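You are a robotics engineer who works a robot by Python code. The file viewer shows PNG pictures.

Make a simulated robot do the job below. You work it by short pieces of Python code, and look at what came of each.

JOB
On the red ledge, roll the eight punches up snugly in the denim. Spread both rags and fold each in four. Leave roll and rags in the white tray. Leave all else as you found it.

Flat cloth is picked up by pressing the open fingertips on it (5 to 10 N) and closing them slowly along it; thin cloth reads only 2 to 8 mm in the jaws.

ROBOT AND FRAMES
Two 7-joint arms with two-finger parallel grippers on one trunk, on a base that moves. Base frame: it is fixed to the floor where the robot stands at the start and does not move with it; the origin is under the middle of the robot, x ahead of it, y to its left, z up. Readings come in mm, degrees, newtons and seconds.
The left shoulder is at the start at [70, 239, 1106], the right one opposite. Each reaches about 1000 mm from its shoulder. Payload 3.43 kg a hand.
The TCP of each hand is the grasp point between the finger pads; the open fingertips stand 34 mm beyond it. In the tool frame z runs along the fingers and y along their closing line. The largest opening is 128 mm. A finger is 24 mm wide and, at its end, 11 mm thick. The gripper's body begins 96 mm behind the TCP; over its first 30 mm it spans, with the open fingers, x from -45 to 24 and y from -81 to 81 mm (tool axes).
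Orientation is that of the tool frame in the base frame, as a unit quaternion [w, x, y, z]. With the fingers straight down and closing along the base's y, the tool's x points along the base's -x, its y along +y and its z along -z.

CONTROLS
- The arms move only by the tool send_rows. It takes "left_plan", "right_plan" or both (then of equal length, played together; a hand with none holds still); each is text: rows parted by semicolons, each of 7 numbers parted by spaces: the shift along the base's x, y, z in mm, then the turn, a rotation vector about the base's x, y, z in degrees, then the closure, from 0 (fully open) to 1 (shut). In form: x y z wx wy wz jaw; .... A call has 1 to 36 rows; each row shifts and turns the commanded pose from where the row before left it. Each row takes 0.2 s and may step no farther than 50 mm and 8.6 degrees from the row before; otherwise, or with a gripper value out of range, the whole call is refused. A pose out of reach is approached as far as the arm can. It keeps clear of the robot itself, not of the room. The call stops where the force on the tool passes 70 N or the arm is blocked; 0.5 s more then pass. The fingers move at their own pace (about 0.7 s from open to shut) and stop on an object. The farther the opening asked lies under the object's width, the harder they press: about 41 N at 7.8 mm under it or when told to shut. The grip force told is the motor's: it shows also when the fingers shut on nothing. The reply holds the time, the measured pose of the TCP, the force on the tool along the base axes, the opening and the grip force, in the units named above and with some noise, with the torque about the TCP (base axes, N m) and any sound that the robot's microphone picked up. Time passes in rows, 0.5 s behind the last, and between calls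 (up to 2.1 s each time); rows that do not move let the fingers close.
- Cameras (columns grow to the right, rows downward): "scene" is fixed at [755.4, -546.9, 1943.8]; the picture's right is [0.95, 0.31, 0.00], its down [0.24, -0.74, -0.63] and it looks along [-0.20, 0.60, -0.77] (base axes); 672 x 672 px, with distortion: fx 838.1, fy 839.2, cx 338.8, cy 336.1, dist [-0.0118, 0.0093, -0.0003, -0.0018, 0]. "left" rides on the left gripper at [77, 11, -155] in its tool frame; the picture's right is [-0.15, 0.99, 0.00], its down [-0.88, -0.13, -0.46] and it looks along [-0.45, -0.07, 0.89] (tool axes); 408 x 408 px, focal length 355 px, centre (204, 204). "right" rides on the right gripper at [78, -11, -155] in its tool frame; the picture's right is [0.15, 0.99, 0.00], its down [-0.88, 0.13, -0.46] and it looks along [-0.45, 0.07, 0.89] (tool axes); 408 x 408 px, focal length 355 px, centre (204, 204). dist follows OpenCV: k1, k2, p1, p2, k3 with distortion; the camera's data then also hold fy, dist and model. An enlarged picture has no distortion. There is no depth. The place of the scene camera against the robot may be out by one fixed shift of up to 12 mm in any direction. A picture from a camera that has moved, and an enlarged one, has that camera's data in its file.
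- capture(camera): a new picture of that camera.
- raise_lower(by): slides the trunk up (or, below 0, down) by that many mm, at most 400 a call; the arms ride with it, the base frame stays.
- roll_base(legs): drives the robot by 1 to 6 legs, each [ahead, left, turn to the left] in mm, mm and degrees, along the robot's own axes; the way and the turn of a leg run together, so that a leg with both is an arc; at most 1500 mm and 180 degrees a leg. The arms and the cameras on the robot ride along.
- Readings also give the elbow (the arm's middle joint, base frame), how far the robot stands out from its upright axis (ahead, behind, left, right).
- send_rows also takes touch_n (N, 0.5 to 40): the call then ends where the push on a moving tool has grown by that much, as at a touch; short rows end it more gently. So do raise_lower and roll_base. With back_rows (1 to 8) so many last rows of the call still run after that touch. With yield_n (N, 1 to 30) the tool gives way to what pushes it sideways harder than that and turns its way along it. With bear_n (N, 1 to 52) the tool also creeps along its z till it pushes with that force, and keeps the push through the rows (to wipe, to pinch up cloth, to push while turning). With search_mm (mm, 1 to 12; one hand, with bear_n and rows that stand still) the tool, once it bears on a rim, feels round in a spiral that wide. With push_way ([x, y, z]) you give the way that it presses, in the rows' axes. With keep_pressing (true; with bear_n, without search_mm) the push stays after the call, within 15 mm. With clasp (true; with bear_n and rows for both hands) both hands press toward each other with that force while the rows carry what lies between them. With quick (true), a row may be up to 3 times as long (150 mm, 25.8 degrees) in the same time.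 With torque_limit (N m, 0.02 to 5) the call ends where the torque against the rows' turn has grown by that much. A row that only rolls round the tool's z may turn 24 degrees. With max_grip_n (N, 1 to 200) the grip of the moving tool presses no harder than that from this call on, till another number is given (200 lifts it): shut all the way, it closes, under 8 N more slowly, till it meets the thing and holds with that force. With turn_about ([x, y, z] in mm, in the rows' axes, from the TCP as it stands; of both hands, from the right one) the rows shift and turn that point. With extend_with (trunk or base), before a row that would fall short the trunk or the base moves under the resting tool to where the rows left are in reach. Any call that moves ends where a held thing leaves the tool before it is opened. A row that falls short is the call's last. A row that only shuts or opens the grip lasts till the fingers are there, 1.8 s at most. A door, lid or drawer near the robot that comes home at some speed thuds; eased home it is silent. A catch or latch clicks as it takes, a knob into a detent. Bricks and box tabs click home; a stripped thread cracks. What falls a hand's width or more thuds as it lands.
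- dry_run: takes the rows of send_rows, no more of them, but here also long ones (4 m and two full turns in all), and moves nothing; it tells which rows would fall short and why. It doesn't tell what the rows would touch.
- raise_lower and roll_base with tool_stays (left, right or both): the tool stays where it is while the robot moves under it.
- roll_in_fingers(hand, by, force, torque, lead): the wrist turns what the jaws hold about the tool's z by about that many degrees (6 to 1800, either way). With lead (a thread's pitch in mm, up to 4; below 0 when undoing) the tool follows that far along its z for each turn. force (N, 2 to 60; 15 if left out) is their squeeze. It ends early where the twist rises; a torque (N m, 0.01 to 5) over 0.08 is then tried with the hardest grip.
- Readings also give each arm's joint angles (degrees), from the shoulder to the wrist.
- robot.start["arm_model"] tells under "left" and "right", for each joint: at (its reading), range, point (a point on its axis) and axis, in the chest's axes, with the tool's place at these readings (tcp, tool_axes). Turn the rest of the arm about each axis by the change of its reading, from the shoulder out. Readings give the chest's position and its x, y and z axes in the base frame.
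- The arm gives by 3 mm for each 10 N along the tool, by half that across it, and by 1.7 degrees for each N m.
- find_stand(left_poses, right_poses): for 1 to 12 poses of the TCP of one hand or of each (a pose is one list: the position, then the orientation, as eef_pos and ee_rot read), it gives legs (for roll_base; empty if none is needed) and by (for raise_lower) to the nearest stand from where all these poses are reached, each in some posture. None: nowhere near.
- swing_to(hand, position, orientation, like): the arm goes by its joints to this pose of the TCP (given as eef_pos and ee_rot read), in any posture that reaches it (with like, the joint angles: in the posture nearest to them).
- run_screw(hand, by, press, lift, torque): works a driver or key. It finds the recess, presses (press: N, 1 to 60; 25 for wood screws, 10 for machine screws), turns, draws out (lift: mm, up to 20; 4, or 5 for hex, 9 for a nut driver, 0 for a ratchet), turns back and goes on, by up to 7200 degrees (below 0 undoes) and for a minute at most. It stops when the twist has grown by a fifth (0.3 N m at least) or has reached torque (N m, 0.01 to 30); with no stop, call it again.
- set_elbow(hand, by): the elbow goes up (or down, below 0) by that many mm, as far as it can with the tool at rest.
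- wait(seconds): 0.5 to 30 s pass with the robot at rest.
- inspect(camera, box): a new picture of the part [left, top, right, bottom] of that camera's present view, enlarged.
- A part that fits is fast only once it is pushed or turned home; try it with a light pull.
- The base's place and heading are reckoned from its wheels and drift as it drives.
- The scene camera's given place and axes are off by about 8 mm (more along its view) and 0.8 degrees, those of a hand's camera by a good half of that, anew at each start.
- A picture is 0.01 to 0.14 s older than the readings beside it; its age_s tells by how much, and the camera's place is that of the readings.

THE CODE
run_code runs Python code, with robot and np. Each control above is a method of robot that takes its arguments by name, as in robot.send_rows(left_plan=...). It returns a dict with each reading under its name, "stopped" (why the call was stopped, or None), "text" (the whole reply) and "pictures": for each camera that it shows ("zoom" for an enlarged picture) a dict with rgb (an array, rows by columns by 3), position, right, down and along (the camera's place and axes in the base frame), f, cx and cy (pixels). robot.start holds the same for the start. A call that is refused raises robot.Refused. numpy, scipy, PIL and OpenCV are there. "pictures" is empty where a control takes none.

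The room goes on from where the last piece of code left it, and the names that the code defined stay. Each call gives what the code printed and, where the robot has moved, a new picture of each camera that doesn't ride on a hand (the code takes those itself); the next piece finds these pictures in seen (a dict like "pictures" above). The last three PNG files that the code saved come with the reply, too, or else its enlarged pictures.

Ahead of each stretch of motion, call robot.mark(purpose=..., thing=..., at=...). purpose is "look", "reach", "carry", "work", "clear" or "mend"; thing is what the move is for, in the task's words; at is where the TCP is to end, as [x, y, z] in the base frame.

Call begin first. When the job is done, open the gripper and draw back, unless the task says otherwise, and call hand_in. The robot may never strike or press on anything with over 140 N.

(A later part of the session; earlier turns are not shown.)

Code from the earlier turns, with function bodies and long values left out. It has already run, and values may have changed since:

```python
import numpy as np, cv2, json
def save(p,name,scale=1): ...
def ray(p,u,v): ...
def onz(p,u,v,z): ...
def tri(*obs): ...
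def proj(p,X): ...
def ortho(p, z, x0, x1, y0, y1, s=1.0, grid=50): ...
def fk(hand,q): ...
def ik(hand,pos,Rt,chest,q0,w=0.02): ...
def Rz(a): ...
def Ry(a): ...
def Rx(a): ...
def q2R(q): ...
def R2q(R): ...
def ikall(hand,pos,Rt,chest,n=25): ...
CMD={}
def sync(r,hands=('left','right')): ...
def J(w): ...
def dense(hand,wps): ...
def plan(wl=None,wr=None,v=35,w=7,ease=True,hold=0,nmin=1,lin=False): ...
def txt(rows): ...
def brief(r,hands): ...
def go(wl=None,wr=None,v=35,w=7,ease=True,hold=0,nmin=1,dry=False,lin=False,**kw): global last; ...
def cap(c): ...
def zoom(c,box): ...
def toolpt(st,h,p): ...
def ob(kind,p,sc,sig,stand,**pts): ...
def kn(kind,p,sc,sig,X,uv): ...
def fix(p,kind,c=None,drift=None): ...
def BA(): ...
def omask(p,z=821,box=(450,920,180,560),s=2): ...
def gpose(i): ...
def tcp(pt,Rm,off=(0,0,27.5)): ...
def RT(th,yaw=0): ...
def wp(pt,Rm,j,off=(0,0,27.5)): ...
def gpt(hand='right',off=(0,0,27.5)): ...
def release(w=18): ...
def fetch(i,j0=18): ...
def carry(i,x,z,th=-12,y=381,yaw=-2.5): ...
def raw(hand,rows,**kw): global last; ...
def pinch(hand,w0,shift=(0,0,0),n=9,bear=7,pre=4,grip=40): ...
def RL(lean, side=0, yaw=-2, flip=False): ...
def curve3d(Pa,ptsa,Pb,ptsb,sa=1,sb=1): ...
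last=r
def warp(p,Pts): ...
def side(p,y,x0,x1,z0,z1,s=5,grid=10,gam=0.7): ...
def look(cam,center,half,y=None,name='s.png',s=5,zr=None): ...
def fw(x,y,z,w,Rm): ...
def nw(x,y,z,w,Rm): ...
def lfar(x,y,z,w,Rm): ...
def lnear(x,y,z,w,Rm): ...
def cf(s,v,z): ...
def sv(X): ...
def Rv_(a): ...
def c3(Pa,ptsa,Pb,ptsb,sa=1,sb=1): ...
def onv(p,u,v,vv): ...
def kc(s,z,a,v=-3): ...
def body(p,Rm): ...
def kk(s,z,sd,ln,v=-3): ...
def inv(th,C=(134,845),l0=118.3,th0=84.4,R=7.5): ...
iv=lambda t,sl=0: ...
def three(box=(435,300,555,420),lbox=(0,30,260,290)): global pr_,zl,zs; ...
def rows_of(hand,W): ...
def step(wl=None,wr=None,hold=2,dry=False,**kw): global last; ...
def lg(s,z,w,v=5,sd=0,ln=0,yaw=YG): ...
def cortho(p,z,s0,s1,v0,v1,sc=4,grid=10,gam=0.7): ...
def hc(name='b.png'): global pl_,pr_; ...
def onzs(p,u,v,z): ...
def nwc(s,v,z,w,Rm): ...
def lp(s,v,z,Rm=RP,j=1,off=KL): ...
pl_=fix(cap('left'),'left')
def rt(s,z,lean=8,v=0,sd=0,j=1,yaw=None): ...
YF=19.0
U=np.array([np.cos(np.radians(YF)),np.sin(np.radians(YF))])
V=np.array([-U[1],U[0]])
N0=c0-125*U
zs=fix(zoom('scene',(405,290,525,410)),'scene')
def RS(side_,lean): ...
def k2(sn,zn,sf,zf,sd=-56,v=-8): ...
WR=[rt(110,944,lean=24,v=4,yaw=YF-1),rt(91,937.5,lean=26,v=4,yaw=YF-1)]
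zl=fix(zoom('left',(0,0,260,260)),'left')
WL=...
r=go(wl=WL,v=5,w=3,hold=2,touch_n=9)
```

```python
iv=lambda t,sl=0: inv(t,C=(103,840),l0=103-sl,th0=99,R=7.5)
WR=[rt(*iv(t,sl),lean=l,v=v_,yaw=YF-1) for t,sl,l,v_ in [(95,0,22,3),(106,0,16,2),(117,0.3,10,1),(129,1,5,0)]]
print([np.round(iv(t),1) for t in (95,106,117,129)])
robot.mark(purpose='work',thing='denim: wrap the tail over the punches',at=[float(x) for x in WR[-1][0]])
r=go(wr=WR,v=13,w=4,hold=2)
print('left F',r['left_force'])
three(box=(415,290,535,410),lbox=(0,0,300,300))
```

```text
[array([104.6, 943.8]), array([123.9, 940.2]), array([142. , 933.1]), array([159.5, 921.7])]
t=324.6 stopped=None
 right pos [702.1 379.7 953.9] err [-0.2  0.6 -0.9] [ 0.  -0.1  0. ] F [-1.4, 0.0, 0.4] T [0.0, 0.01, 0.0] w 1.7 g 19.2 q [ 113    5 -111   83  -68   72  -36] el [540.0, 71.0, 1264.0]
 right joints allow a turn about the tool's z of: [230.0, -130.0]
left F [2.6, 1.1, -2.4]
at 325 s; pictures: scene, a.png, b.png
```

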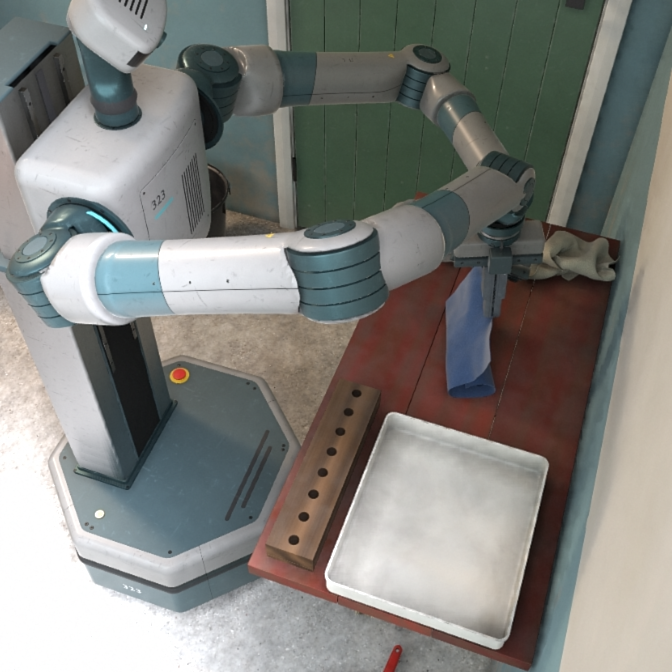

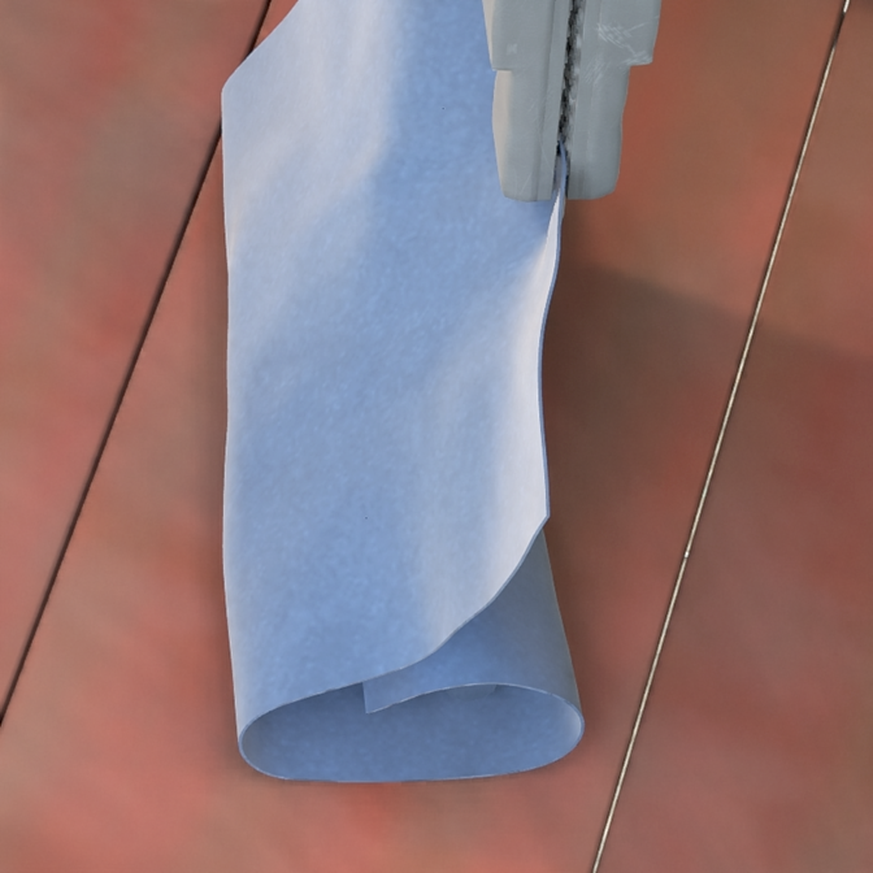

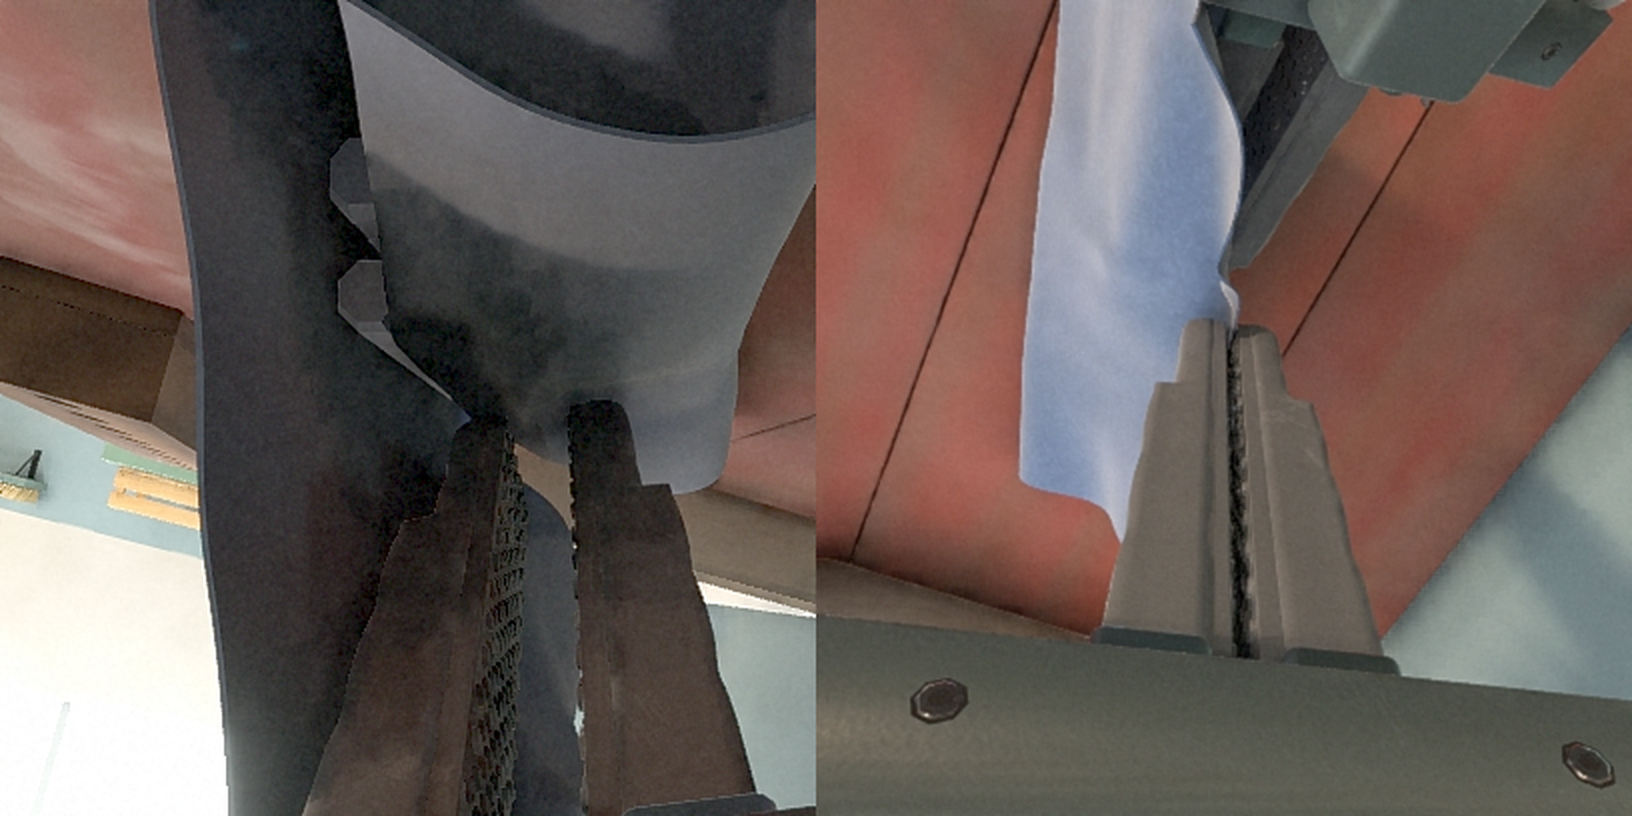

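```python
pL,RLc,jL=CMD['left']
def lsh(dv,dz,ds=0,a=0): 
    Rn=Rv_(a)@RLc; t0=pL+RLc@np.array([12,0,34.]); return wp(t0+np.r_[V*dv+U*ds,dz],Rn,jL,(12,0,34))
WL=[lsh(12,3.5,0,2),lsh(57,8,2,7),lsh(103,14,5,12),lsh(138,26,8,16)]
pts=[iv(136,1),iv(159,0),(196,850),(201,830)]
print(np.round(pts,1))
WR=[rt(s_,z_,lean=l,v=v_,yaw=YF-1) for (s_,z_),l,v_ in zip(pts,(5,5,5,5),(0,1,2,2))]
print(body(WL[-1][0],WL[-1][1]),WL[-1][0]+WL[-1][1]@np.array([77,11,-155]))
step(WL,WR,dry=True)
robot.mark(purpose='work',thing='denim: wrap the tail over the punches',at=[float(x) for x in WR[-1][0]])
r=step(WL,WR)
three(box=(425,290,545,410),lbox=(80,60,280,260))
save(cortho(zs,833,70,240,-120,110,sc=4.5,gam=0.6),'c.png')
```

```text
[[167.7 912.9]
 [189.1 881.1]
 [196.  850. ]
 [201.  830. ]]
{'cam': array([163., 322., 923.]), 'b1': array([ 69., 248., 944.]), 'b2': array([230., 240., 927.]), 'b3': array([  73.,  210., 1001.]), 'b4': array([234., 201., 984.]), 'tipup': array([128., 117., 895.]), 'wrist': array([ 167.,  358., 1040.])} [604.3 685.7 922.9]
{'left_plan': '-4.784 11.044 3.903 0.651 -1.891 -0.000 0.907; -15.006 42.426 5.364 1.628 -4.728 -0.000 0.907; -14.449 43.675 6.653 1.628 -4.728 -0.000 0.907; -10.439 33.422 12.368 1.302 -3.782 0.000 0.907; 0.000 0.000 0.000 0.000 0.000 0.000 0.907; 0.000 0.000 0.000 0.000 0.000 0.000 0.907', 'right_plan': '8.309 2.861 -8.051 0.000 0.000 0.000 1.000; 19.965 7.932 -31.787 0.000 0.000 0.000 1.000; 6.162 3.179 -31.099 0.000 0.000 0.000 1.000; 4.728 1.628 -20.000 0.000 0.000 0.000 1.000; 0.000 0.000 0.000 0.000 0.000 0.000 1.000; 0.000 0.000 0.000 0.000 0.000 0.000 1.000'}
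every row is in reach
t=325.9 stopped=None
 left pos [639.4 517.1 902.9] err [0.7 0.1 0.5] [-0.3 -0.1 -0.2] F [1.8, 0.3, -2.8] T [-0.42, 0.05, -0.28] w 11.2 g 0.2 q [ 73  65 -79 112 121 -43 -42] el [341.0, 932.0, 1048.0]
 right pos [741.4 395.5 862.8] err [-0.   0.8 -1.1] [-0.1 -0.   0. ] F [-0.8, -0.2, 1.4] T [0.01, 0.08, -0.01] w 1.7 g 19.4 q [ 104    1 -114   73  -73   68  -40] el [559.0, 103.0, 1195.0]
 left joints allow a turn about the tool's z of: [140.0, -250.0] | right joints allow a turn about the tool's z of: [230.0, -130.0]
at 326 s; pictures: scene, a.png, b.png, c.png
```

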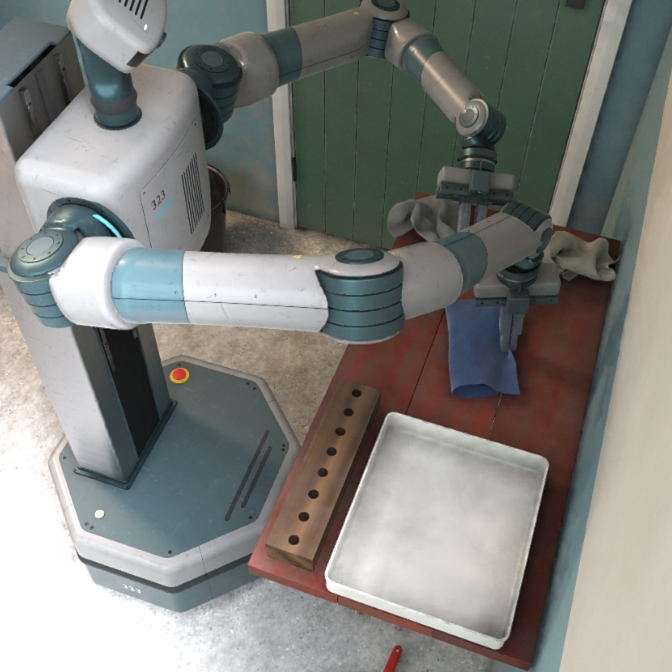

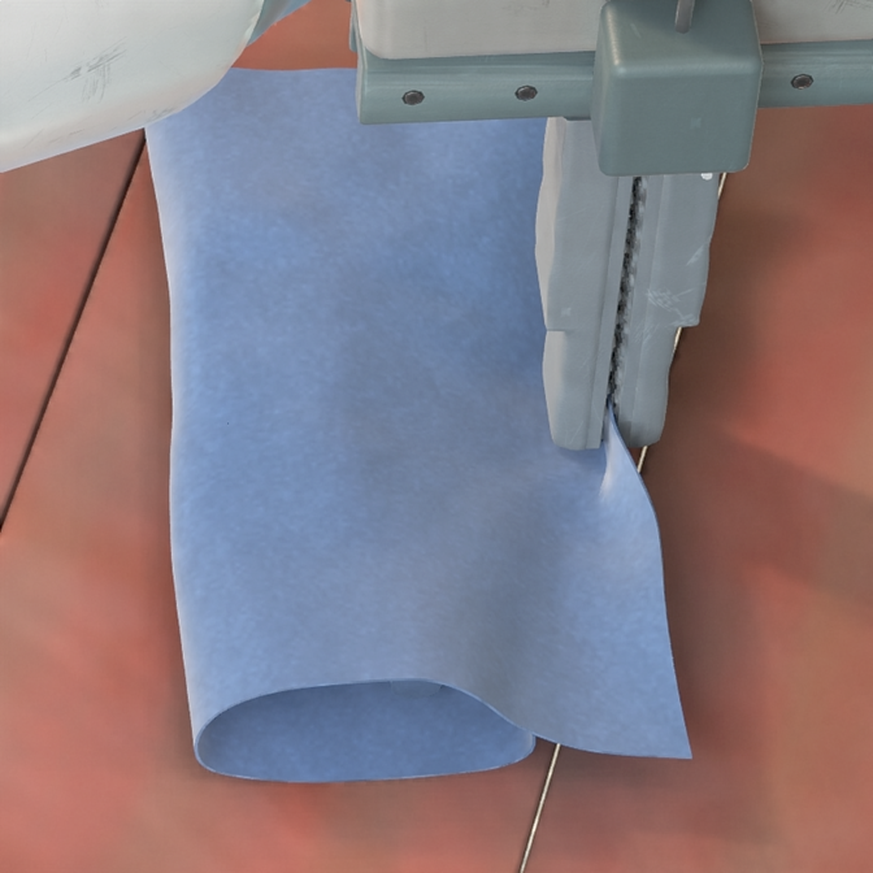

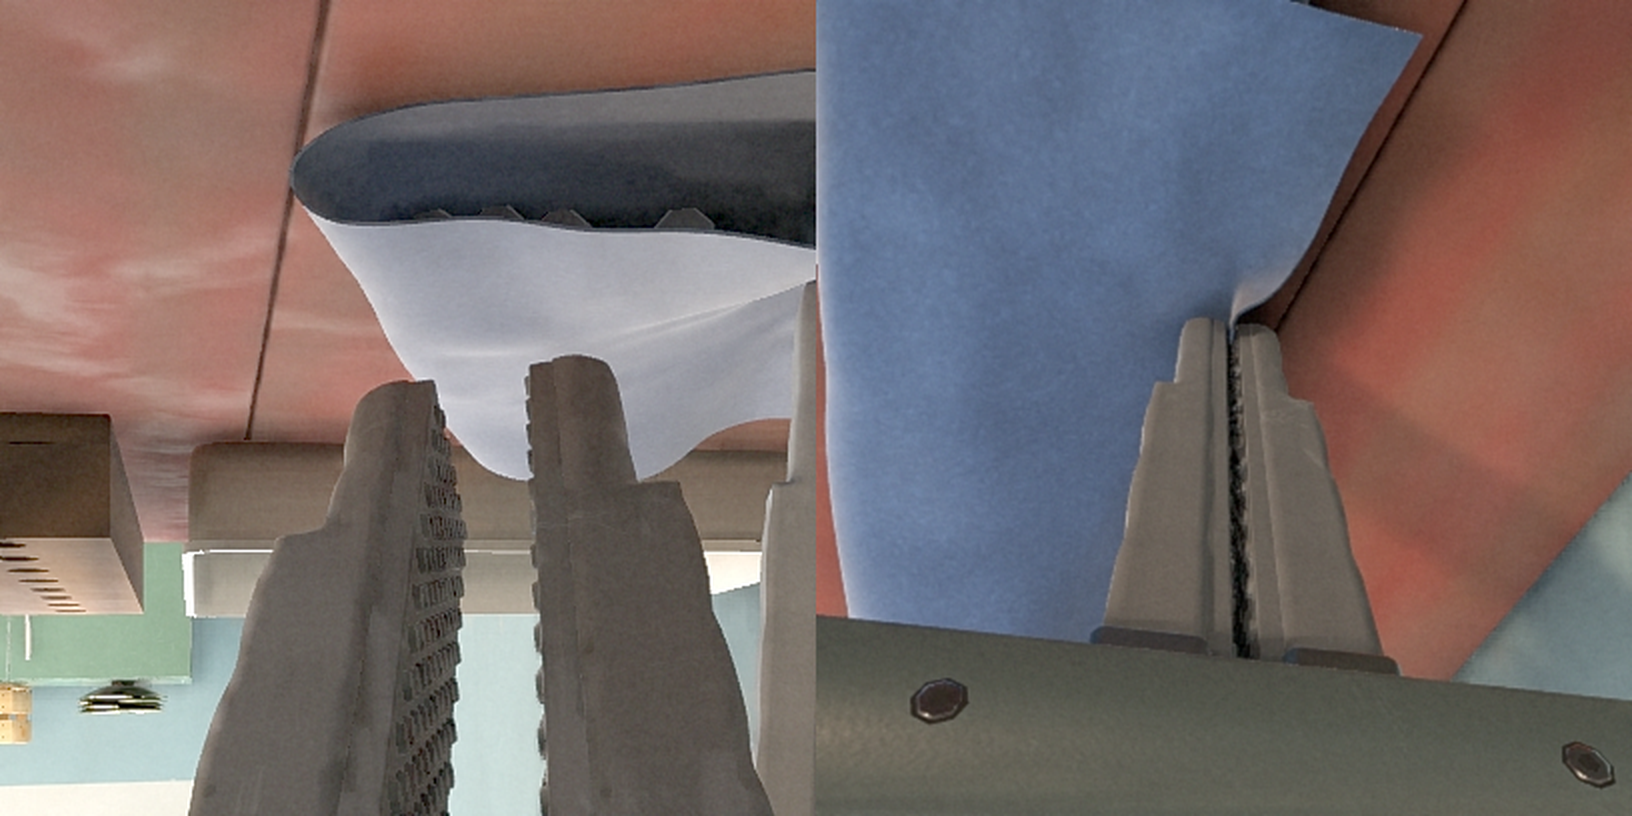

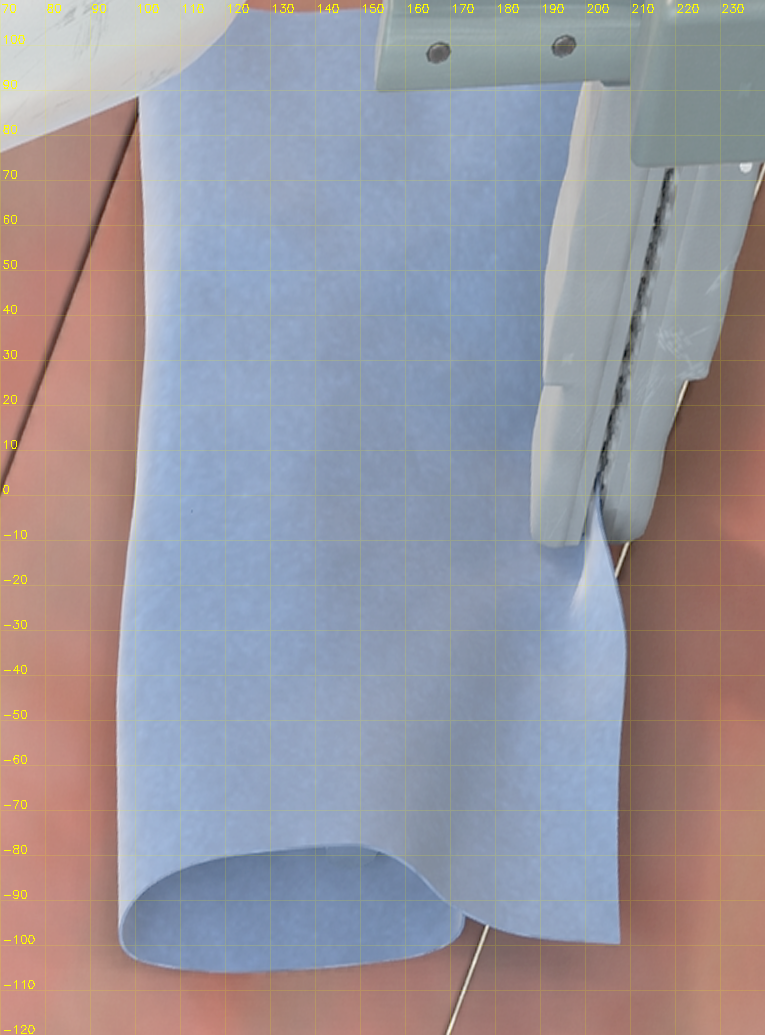

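```python
zl=fix(zoom('left',(135,20,365,250)),'left'); save((255*(zl['rgb']/255.)**0.5).astype(np.uint8),'b.png',2.4)
pr_=fix(cap('right'),'right');save(cortho(pr_,830,70,240,-120,110,sc=4.5,gam=0.7),'c.png')
zs2=fix(zoom('scene',(445,360,505,410)),'scene'); save((255*(zs2['rgb']/255.)**0.5).astype(np.uint8),'a.png',1.3)
print(sv(zl['position']))
```

```text
[165.4 319.9 922. ]
at 326 s; pictures: b.png, c.png, a.png
```

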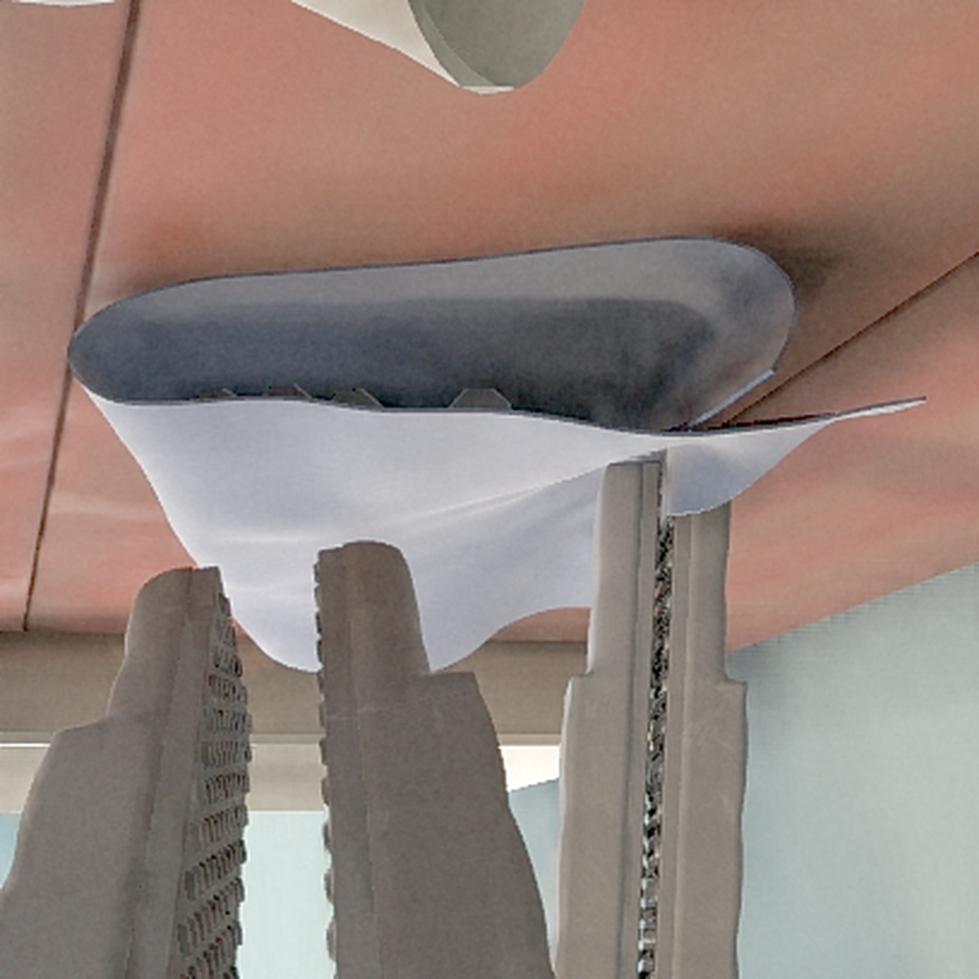

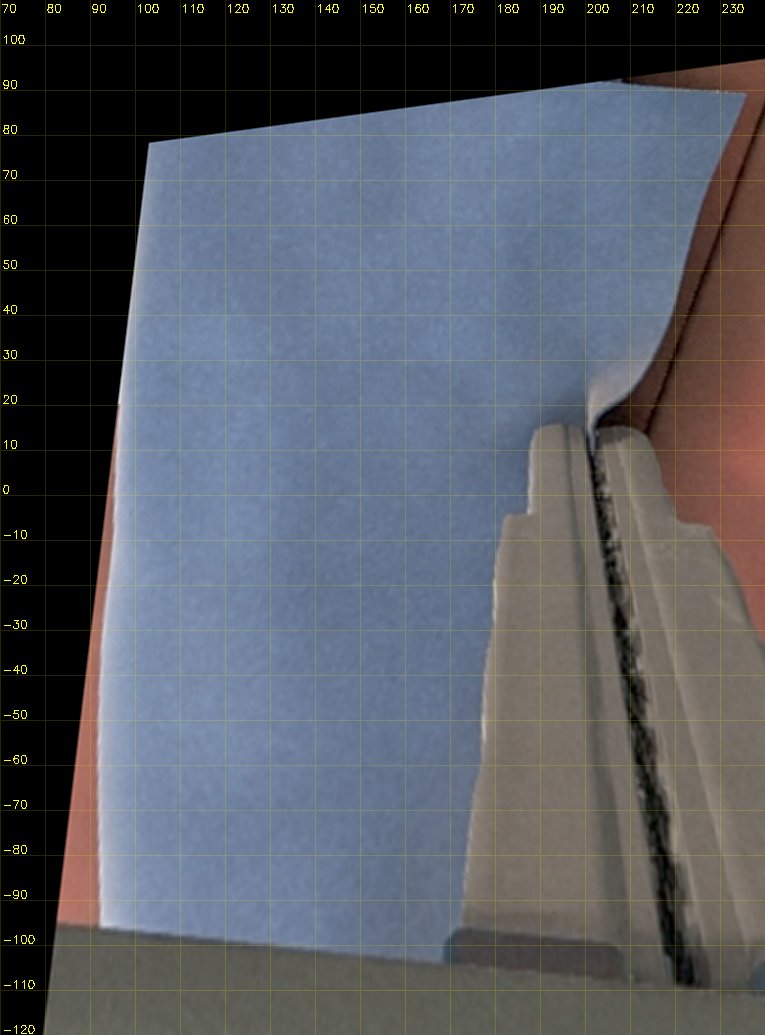

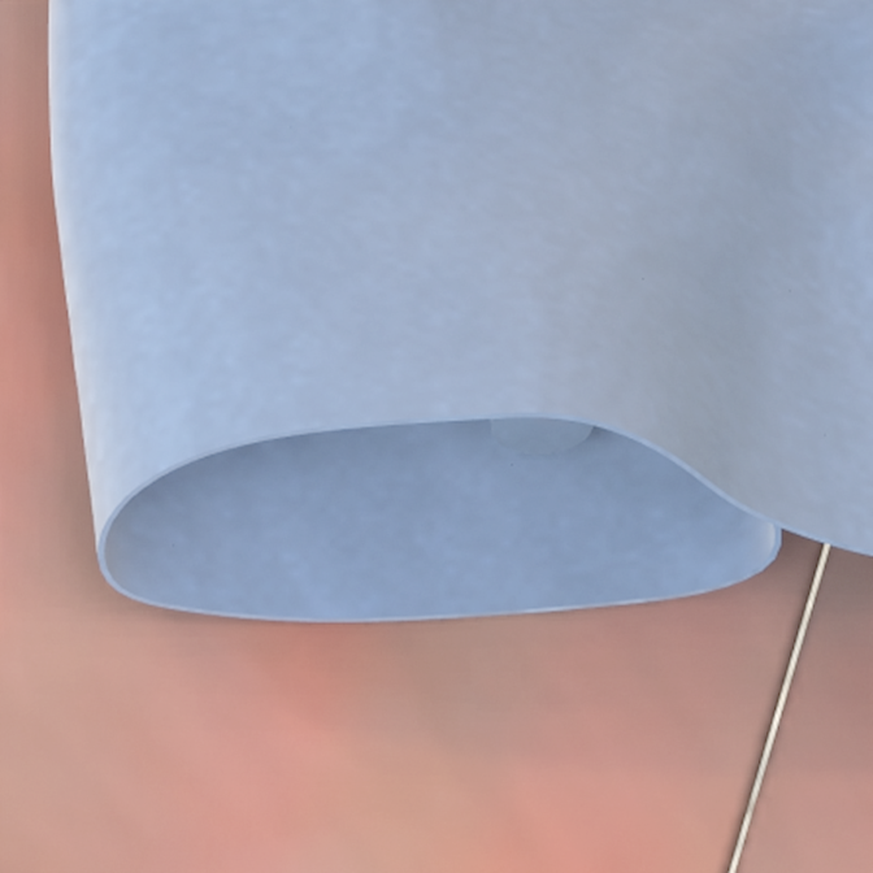

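```python
print(CMD)
three([425,290,545,410],[0,0,408,408])
```

```text
{'left': [array([638.7, 517. , 902.4]), array([[-0.2,  1. ,  0.2],
       [ 0.5,  0.3, -0.8],
       [-0.8, -0.1, -0.6]]), np.float64(0.9071494974687132)], 'right': [array([741.4, 394.7, 863.9]), array([[-0.3,  0.9,  0.1],
       [ 1. ,  0.3,  0. ],
       [-0. ,  0.1, -1. ]]), 1]}
at 326 s; pictures: a.png, b.png
```

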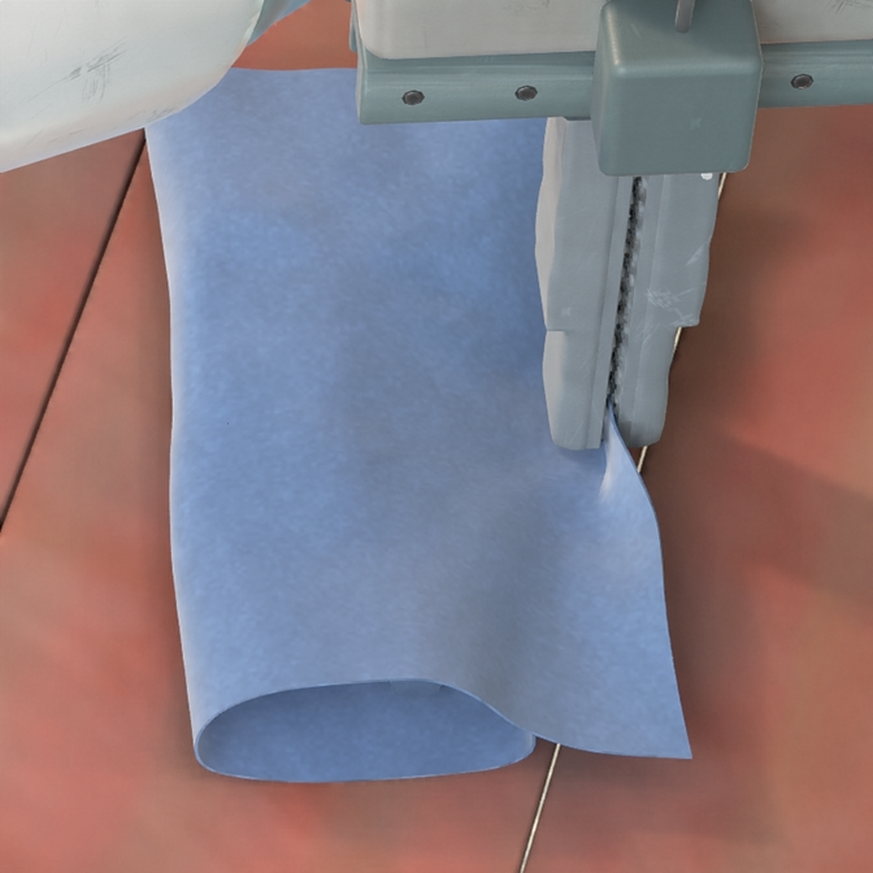

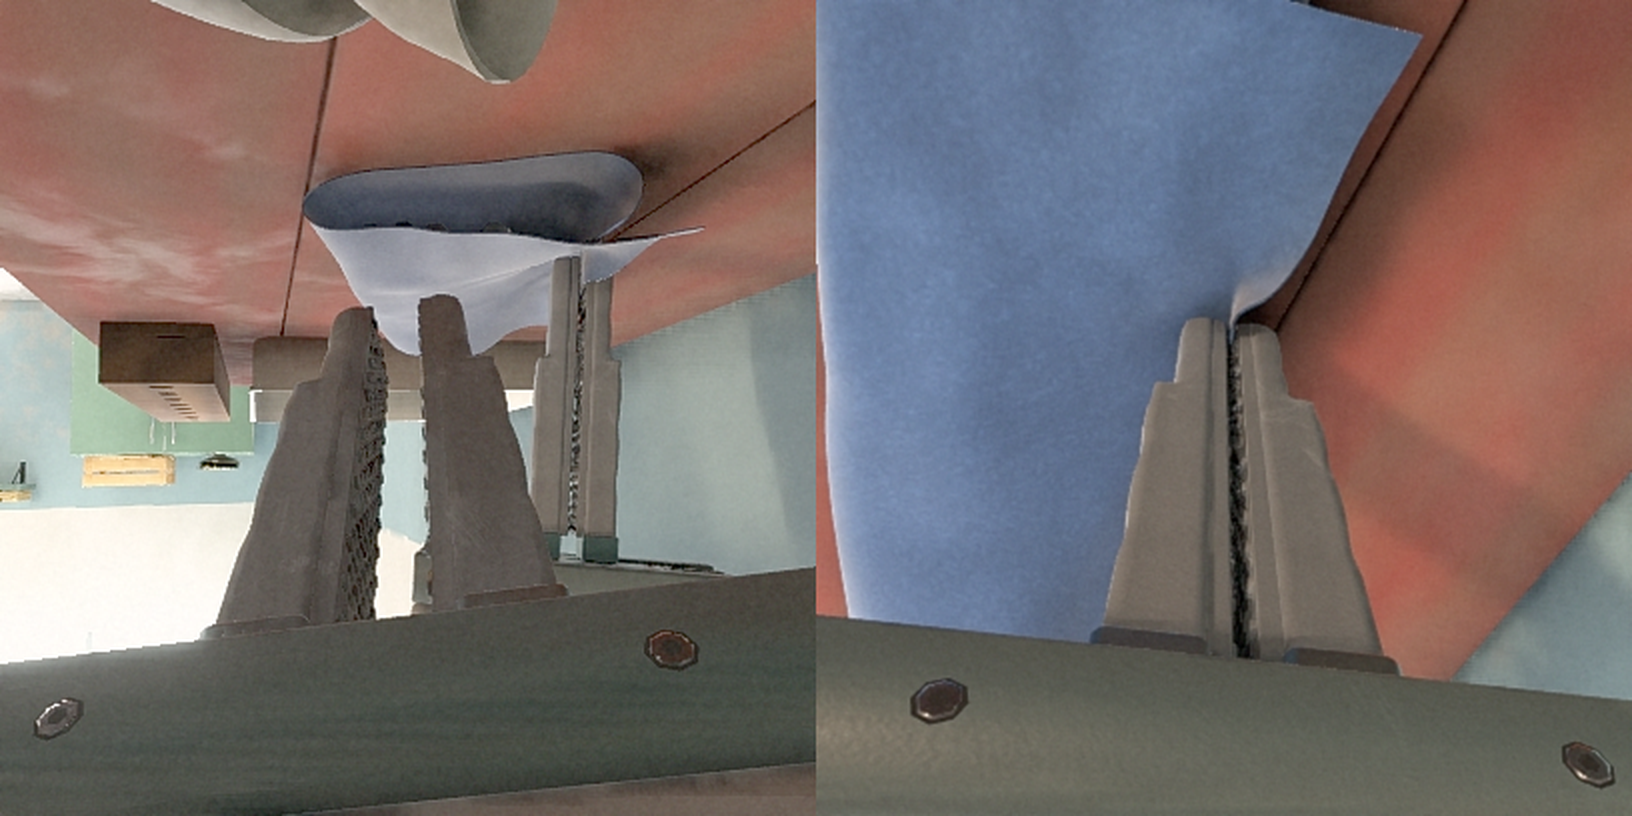

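```python
ps=fix(cap('scene'),'scene'); save(ps['rgb'],'a.png',1.5)
zs=fix(zoom('scene',[425,290,545,410]),'scene')
save(cortho(zs,835,60,260,-130,120,4),'b.png',1)
zl=fix(zoom('left',[140,60,340,150]),'left'); save((255*(zl['rgb']/255.)**0.5).astype(np.uint8),'c.png',2.5)
print(U,V,N0,YF)
```

```text
[0.9 0.3] [-0.3  0.9] [554.8 328.3] 19.0
at 326 s; pictures: a.png, b.png, c.png
```

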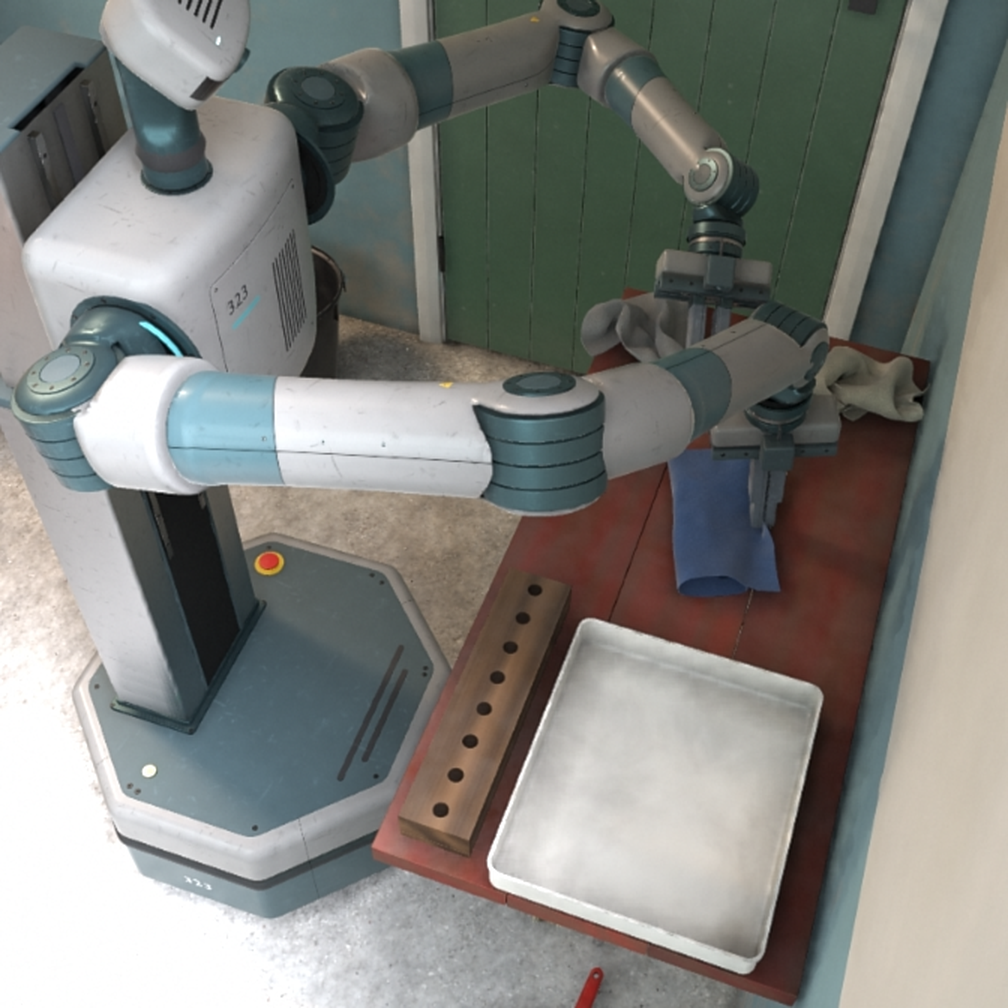

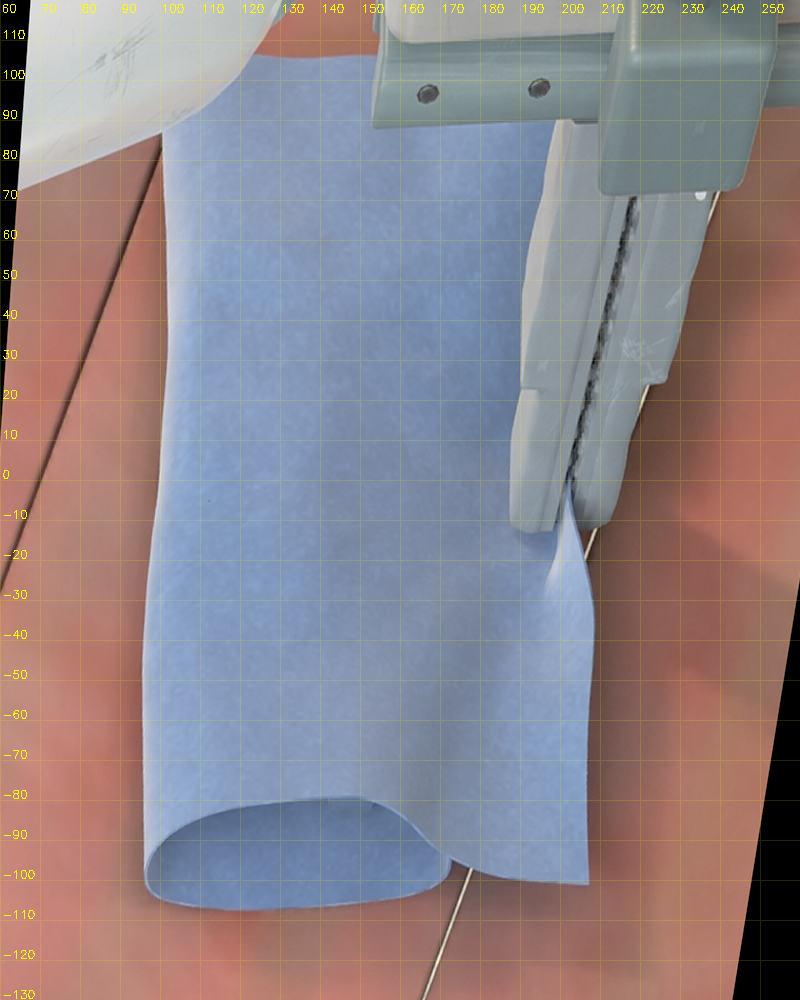

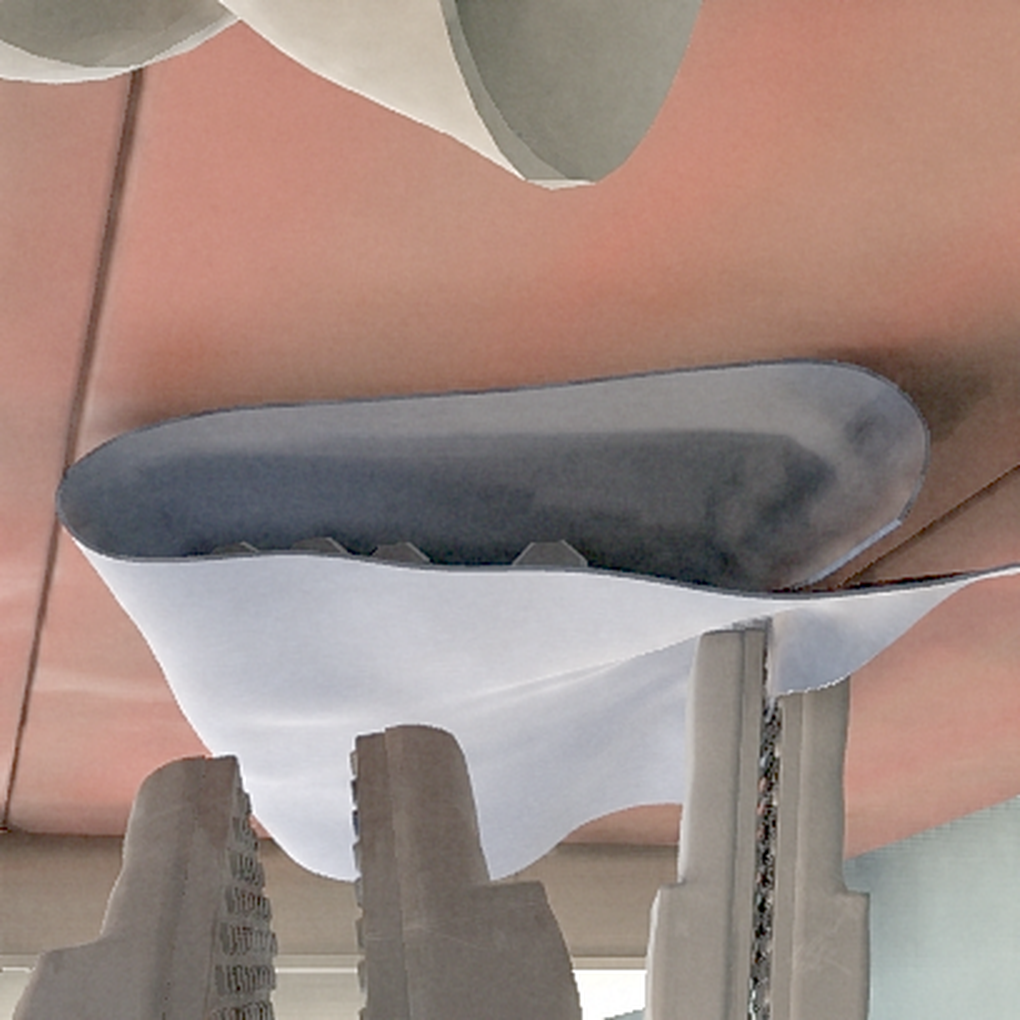

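```python
wl=[lg(140,895,70,v=100,sd=-35,yaw=YF),lg(146,872,112,v=48,sd=-5,yaw=YF)]
wr=[rt(200.5,831,lean=7,v=2,sd=25,yaw=18),rt(200,832,lean=9,v=2,sd=50,yaw=18)]
go(wl,wr,v=25,w=6,dry=True)
print(body(*wl[-1][:2]));print(body(*wr[-1][:2]))
print(last['text'])
```

```text
11 rows: every row is in reach
{'cam': array([ 157.,  141., 1054.]), 'b1': array([ 65.,  83., 999.]), 'b2': array([227.,  83., 999.]), 'b3': array([  65.,   15., 1005.]), 'b4': array([ 227.,   15., 1005.]), 'tipup': array([136.,  36., 873.]), 'wrist': array([ 146.,   73., 1155.])}
{'cam': array([ 180.,  -92., 1012.]), 'b1': array([ 98., -69., 925.]), 'b2': array([258., -92., 941.]), 'b3': array([  98., -114.,  872.]), 'b4': array([ 257., -136.,  888.]), 'tipup': array([190.,  -4., 822.]), 'wrist': array([ 152., -212., 1012.])}
clock: 325.9
left_eef_pos: [639.4, 517.1, 902.9]
left_ee_rot: [0.349, 0.51, 0.717, -0.324]
left_force: [1.8, 0.3, -2.8]
left_mean force: [1.27, 0.78, -2.65]
left_wrist_torque: [-0.42, 0.05, -0.28]
left_grip_width: 11.2
left_grasp_force: 0.2
left_joint angles: [72.6, 65.0, -78.6, 112.5, 121.0, -43.4, -42.2]
left_elbow: [341.0, 932.0, 1048.0]
right_eef_pos: [741.4, 395.5, 862.8]
right_ee_rot: [0.026, 0.587, 0.808, 0.035]
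right_force: [-0.8, -0.2, 1.4]
right_mean force: [-0.49, -0.19, 1.01]
right_wrist_torque: [0.01, 0.08, -0.01]
right_grip_width: 1.7
right_grasp_force: 19.4
right_joint angles: [104.1, 0.6, -114.5, 73.4, -72.8, 68.2, -40.2]
right_elbow: [559.0, 103.0, 1195.0]
left joints allow a turn about the tool's z of: [140.0, -250.0]
right joints allow a turn about the tool's z of: [230.0, -130.0]
trunk travel left (down, up): [-586.0, 354.0]
robot x, y, heading: [68.7, 321.0, 0.1]
stands out: [730.0, 300.0, 700.0, 310.0]
chest position: [74.6, 318.7, 1104.1]
chest axes: [[1.0, 0.0018, -0.0042], [-0.0018, 1.0, -0.0017], [0.0042, 0.0017, 1.0]]
at 326 s; pictures: scene
```

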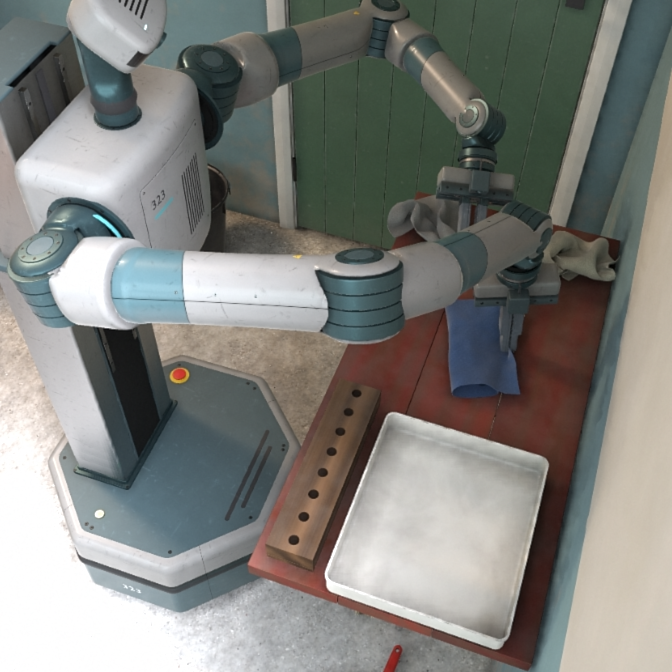

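```python
robot.mark(purpose='reach',thing='denim roll',at=[float(x) for x in wl[-1][0]])
go(wl,wr,v=25,w=6)
def two():
    global pl_,pr_,zs
    hc('b.png')
    zs=fix(zoom('scene',[425,290,545,410]),'scene'); save((255*(zs['rgb']/255.)**0.8).astype(np.uint8),'a.png',1.3)
two()
```

```text
t=329.4 stopped=None
 left pos [676.9 424.  906. ] err [0.6 0.  0.1] [ 0.   0.2 -0.1] F [0.2, 1.1, -0.7] T [-0.23, 0.02, 0.0] w 112.2 g 0.2 q [ 98  31 -95 101  96 -82  -1] el [521.0, 748.0, 1156.0]
 right pos [747.1 368.7 854.1] err [ 0.9 -0.5  0.5] [ 0.4 -0.3  0.4] F [0.7, -3.7, 3.7] T [0.23, 0.15, 0.19] w 1.7 g 18.9 q [ 81  24 -90  78 -55  50 -68] el [540.0, -66.0, 1044.0]
 left joints allow a turn about the tool's z of: [170.0, -170.0] | right joints allow a turn about the tool's z of: [290.0, -110.0]
at 329 s; pictures: scene, b.png, a.png
```

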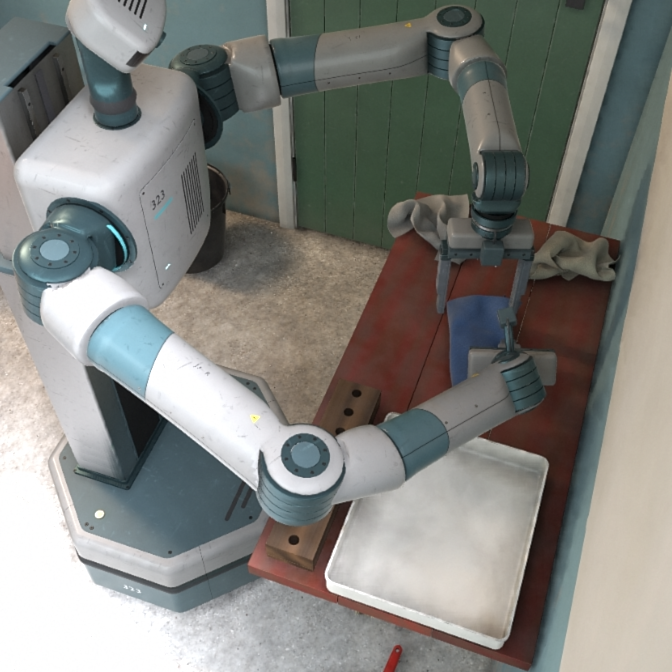

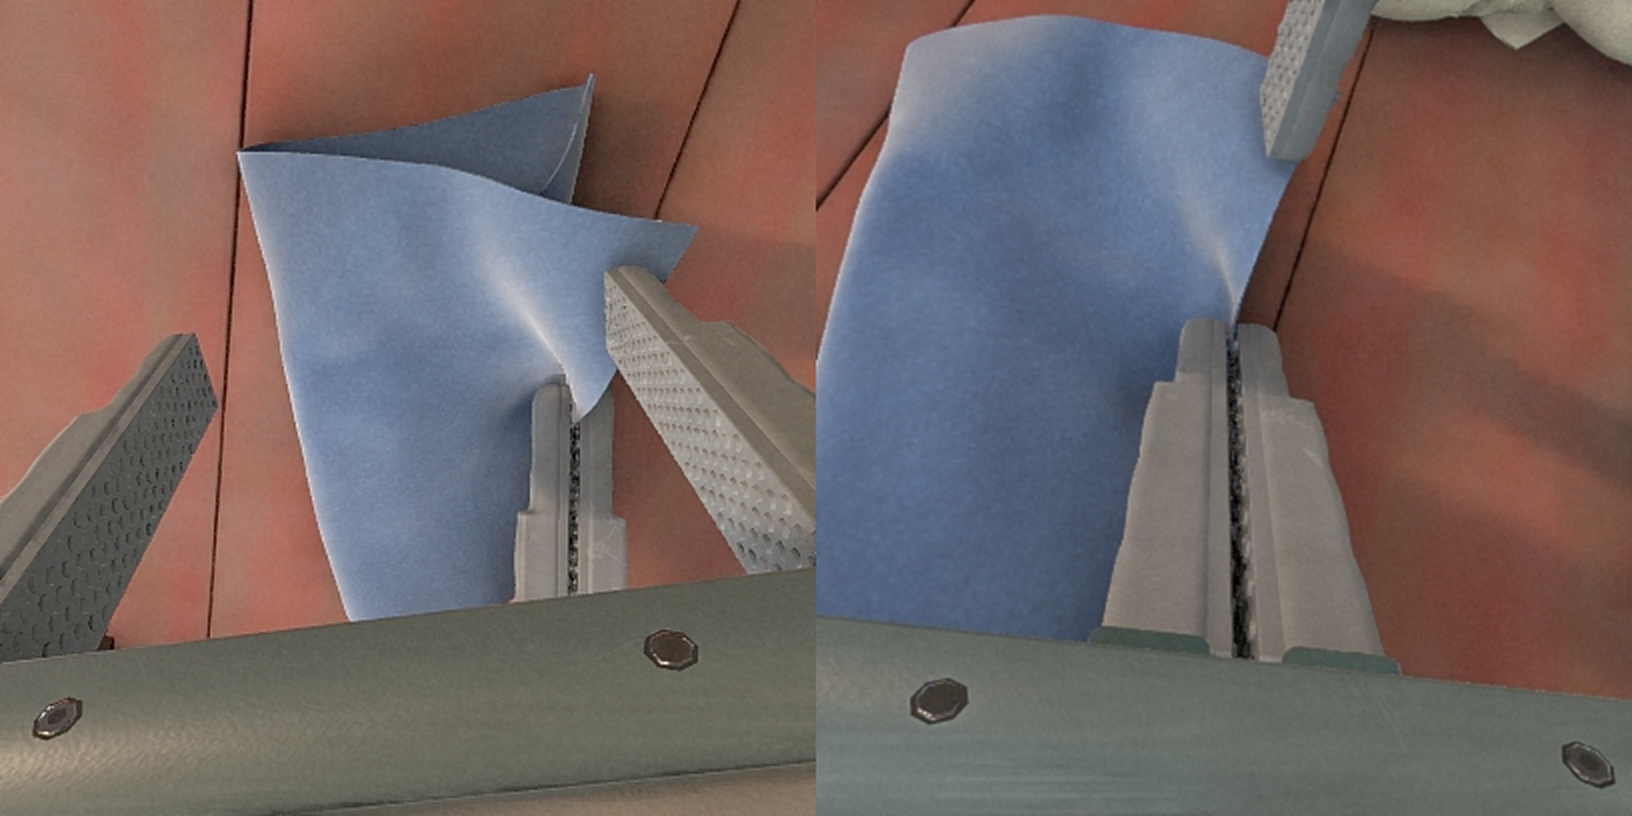

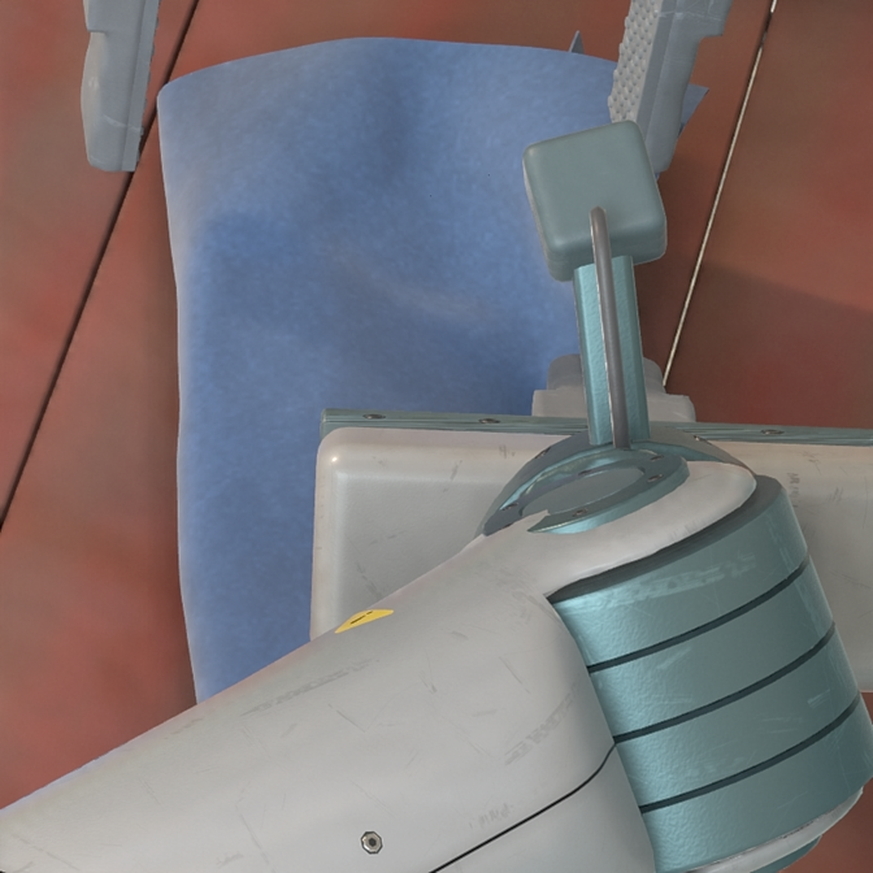

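```python
zl=fix(zoom('left',[100,20,380,300]),'left')
save(np.hstack([cortho(zl,823,80,250,-60,130,4),cortho(zl,842,80,250,-60,130,4)]),'b.png',1)
z2=fix(zoom('left',[240,25,350,135]),'left'); save((255*(z2['rgb']/255.)**0.6).astype(np.uint8),'c.png',2)
```

```text
at 329 s; pictures: b.png, c.png
```

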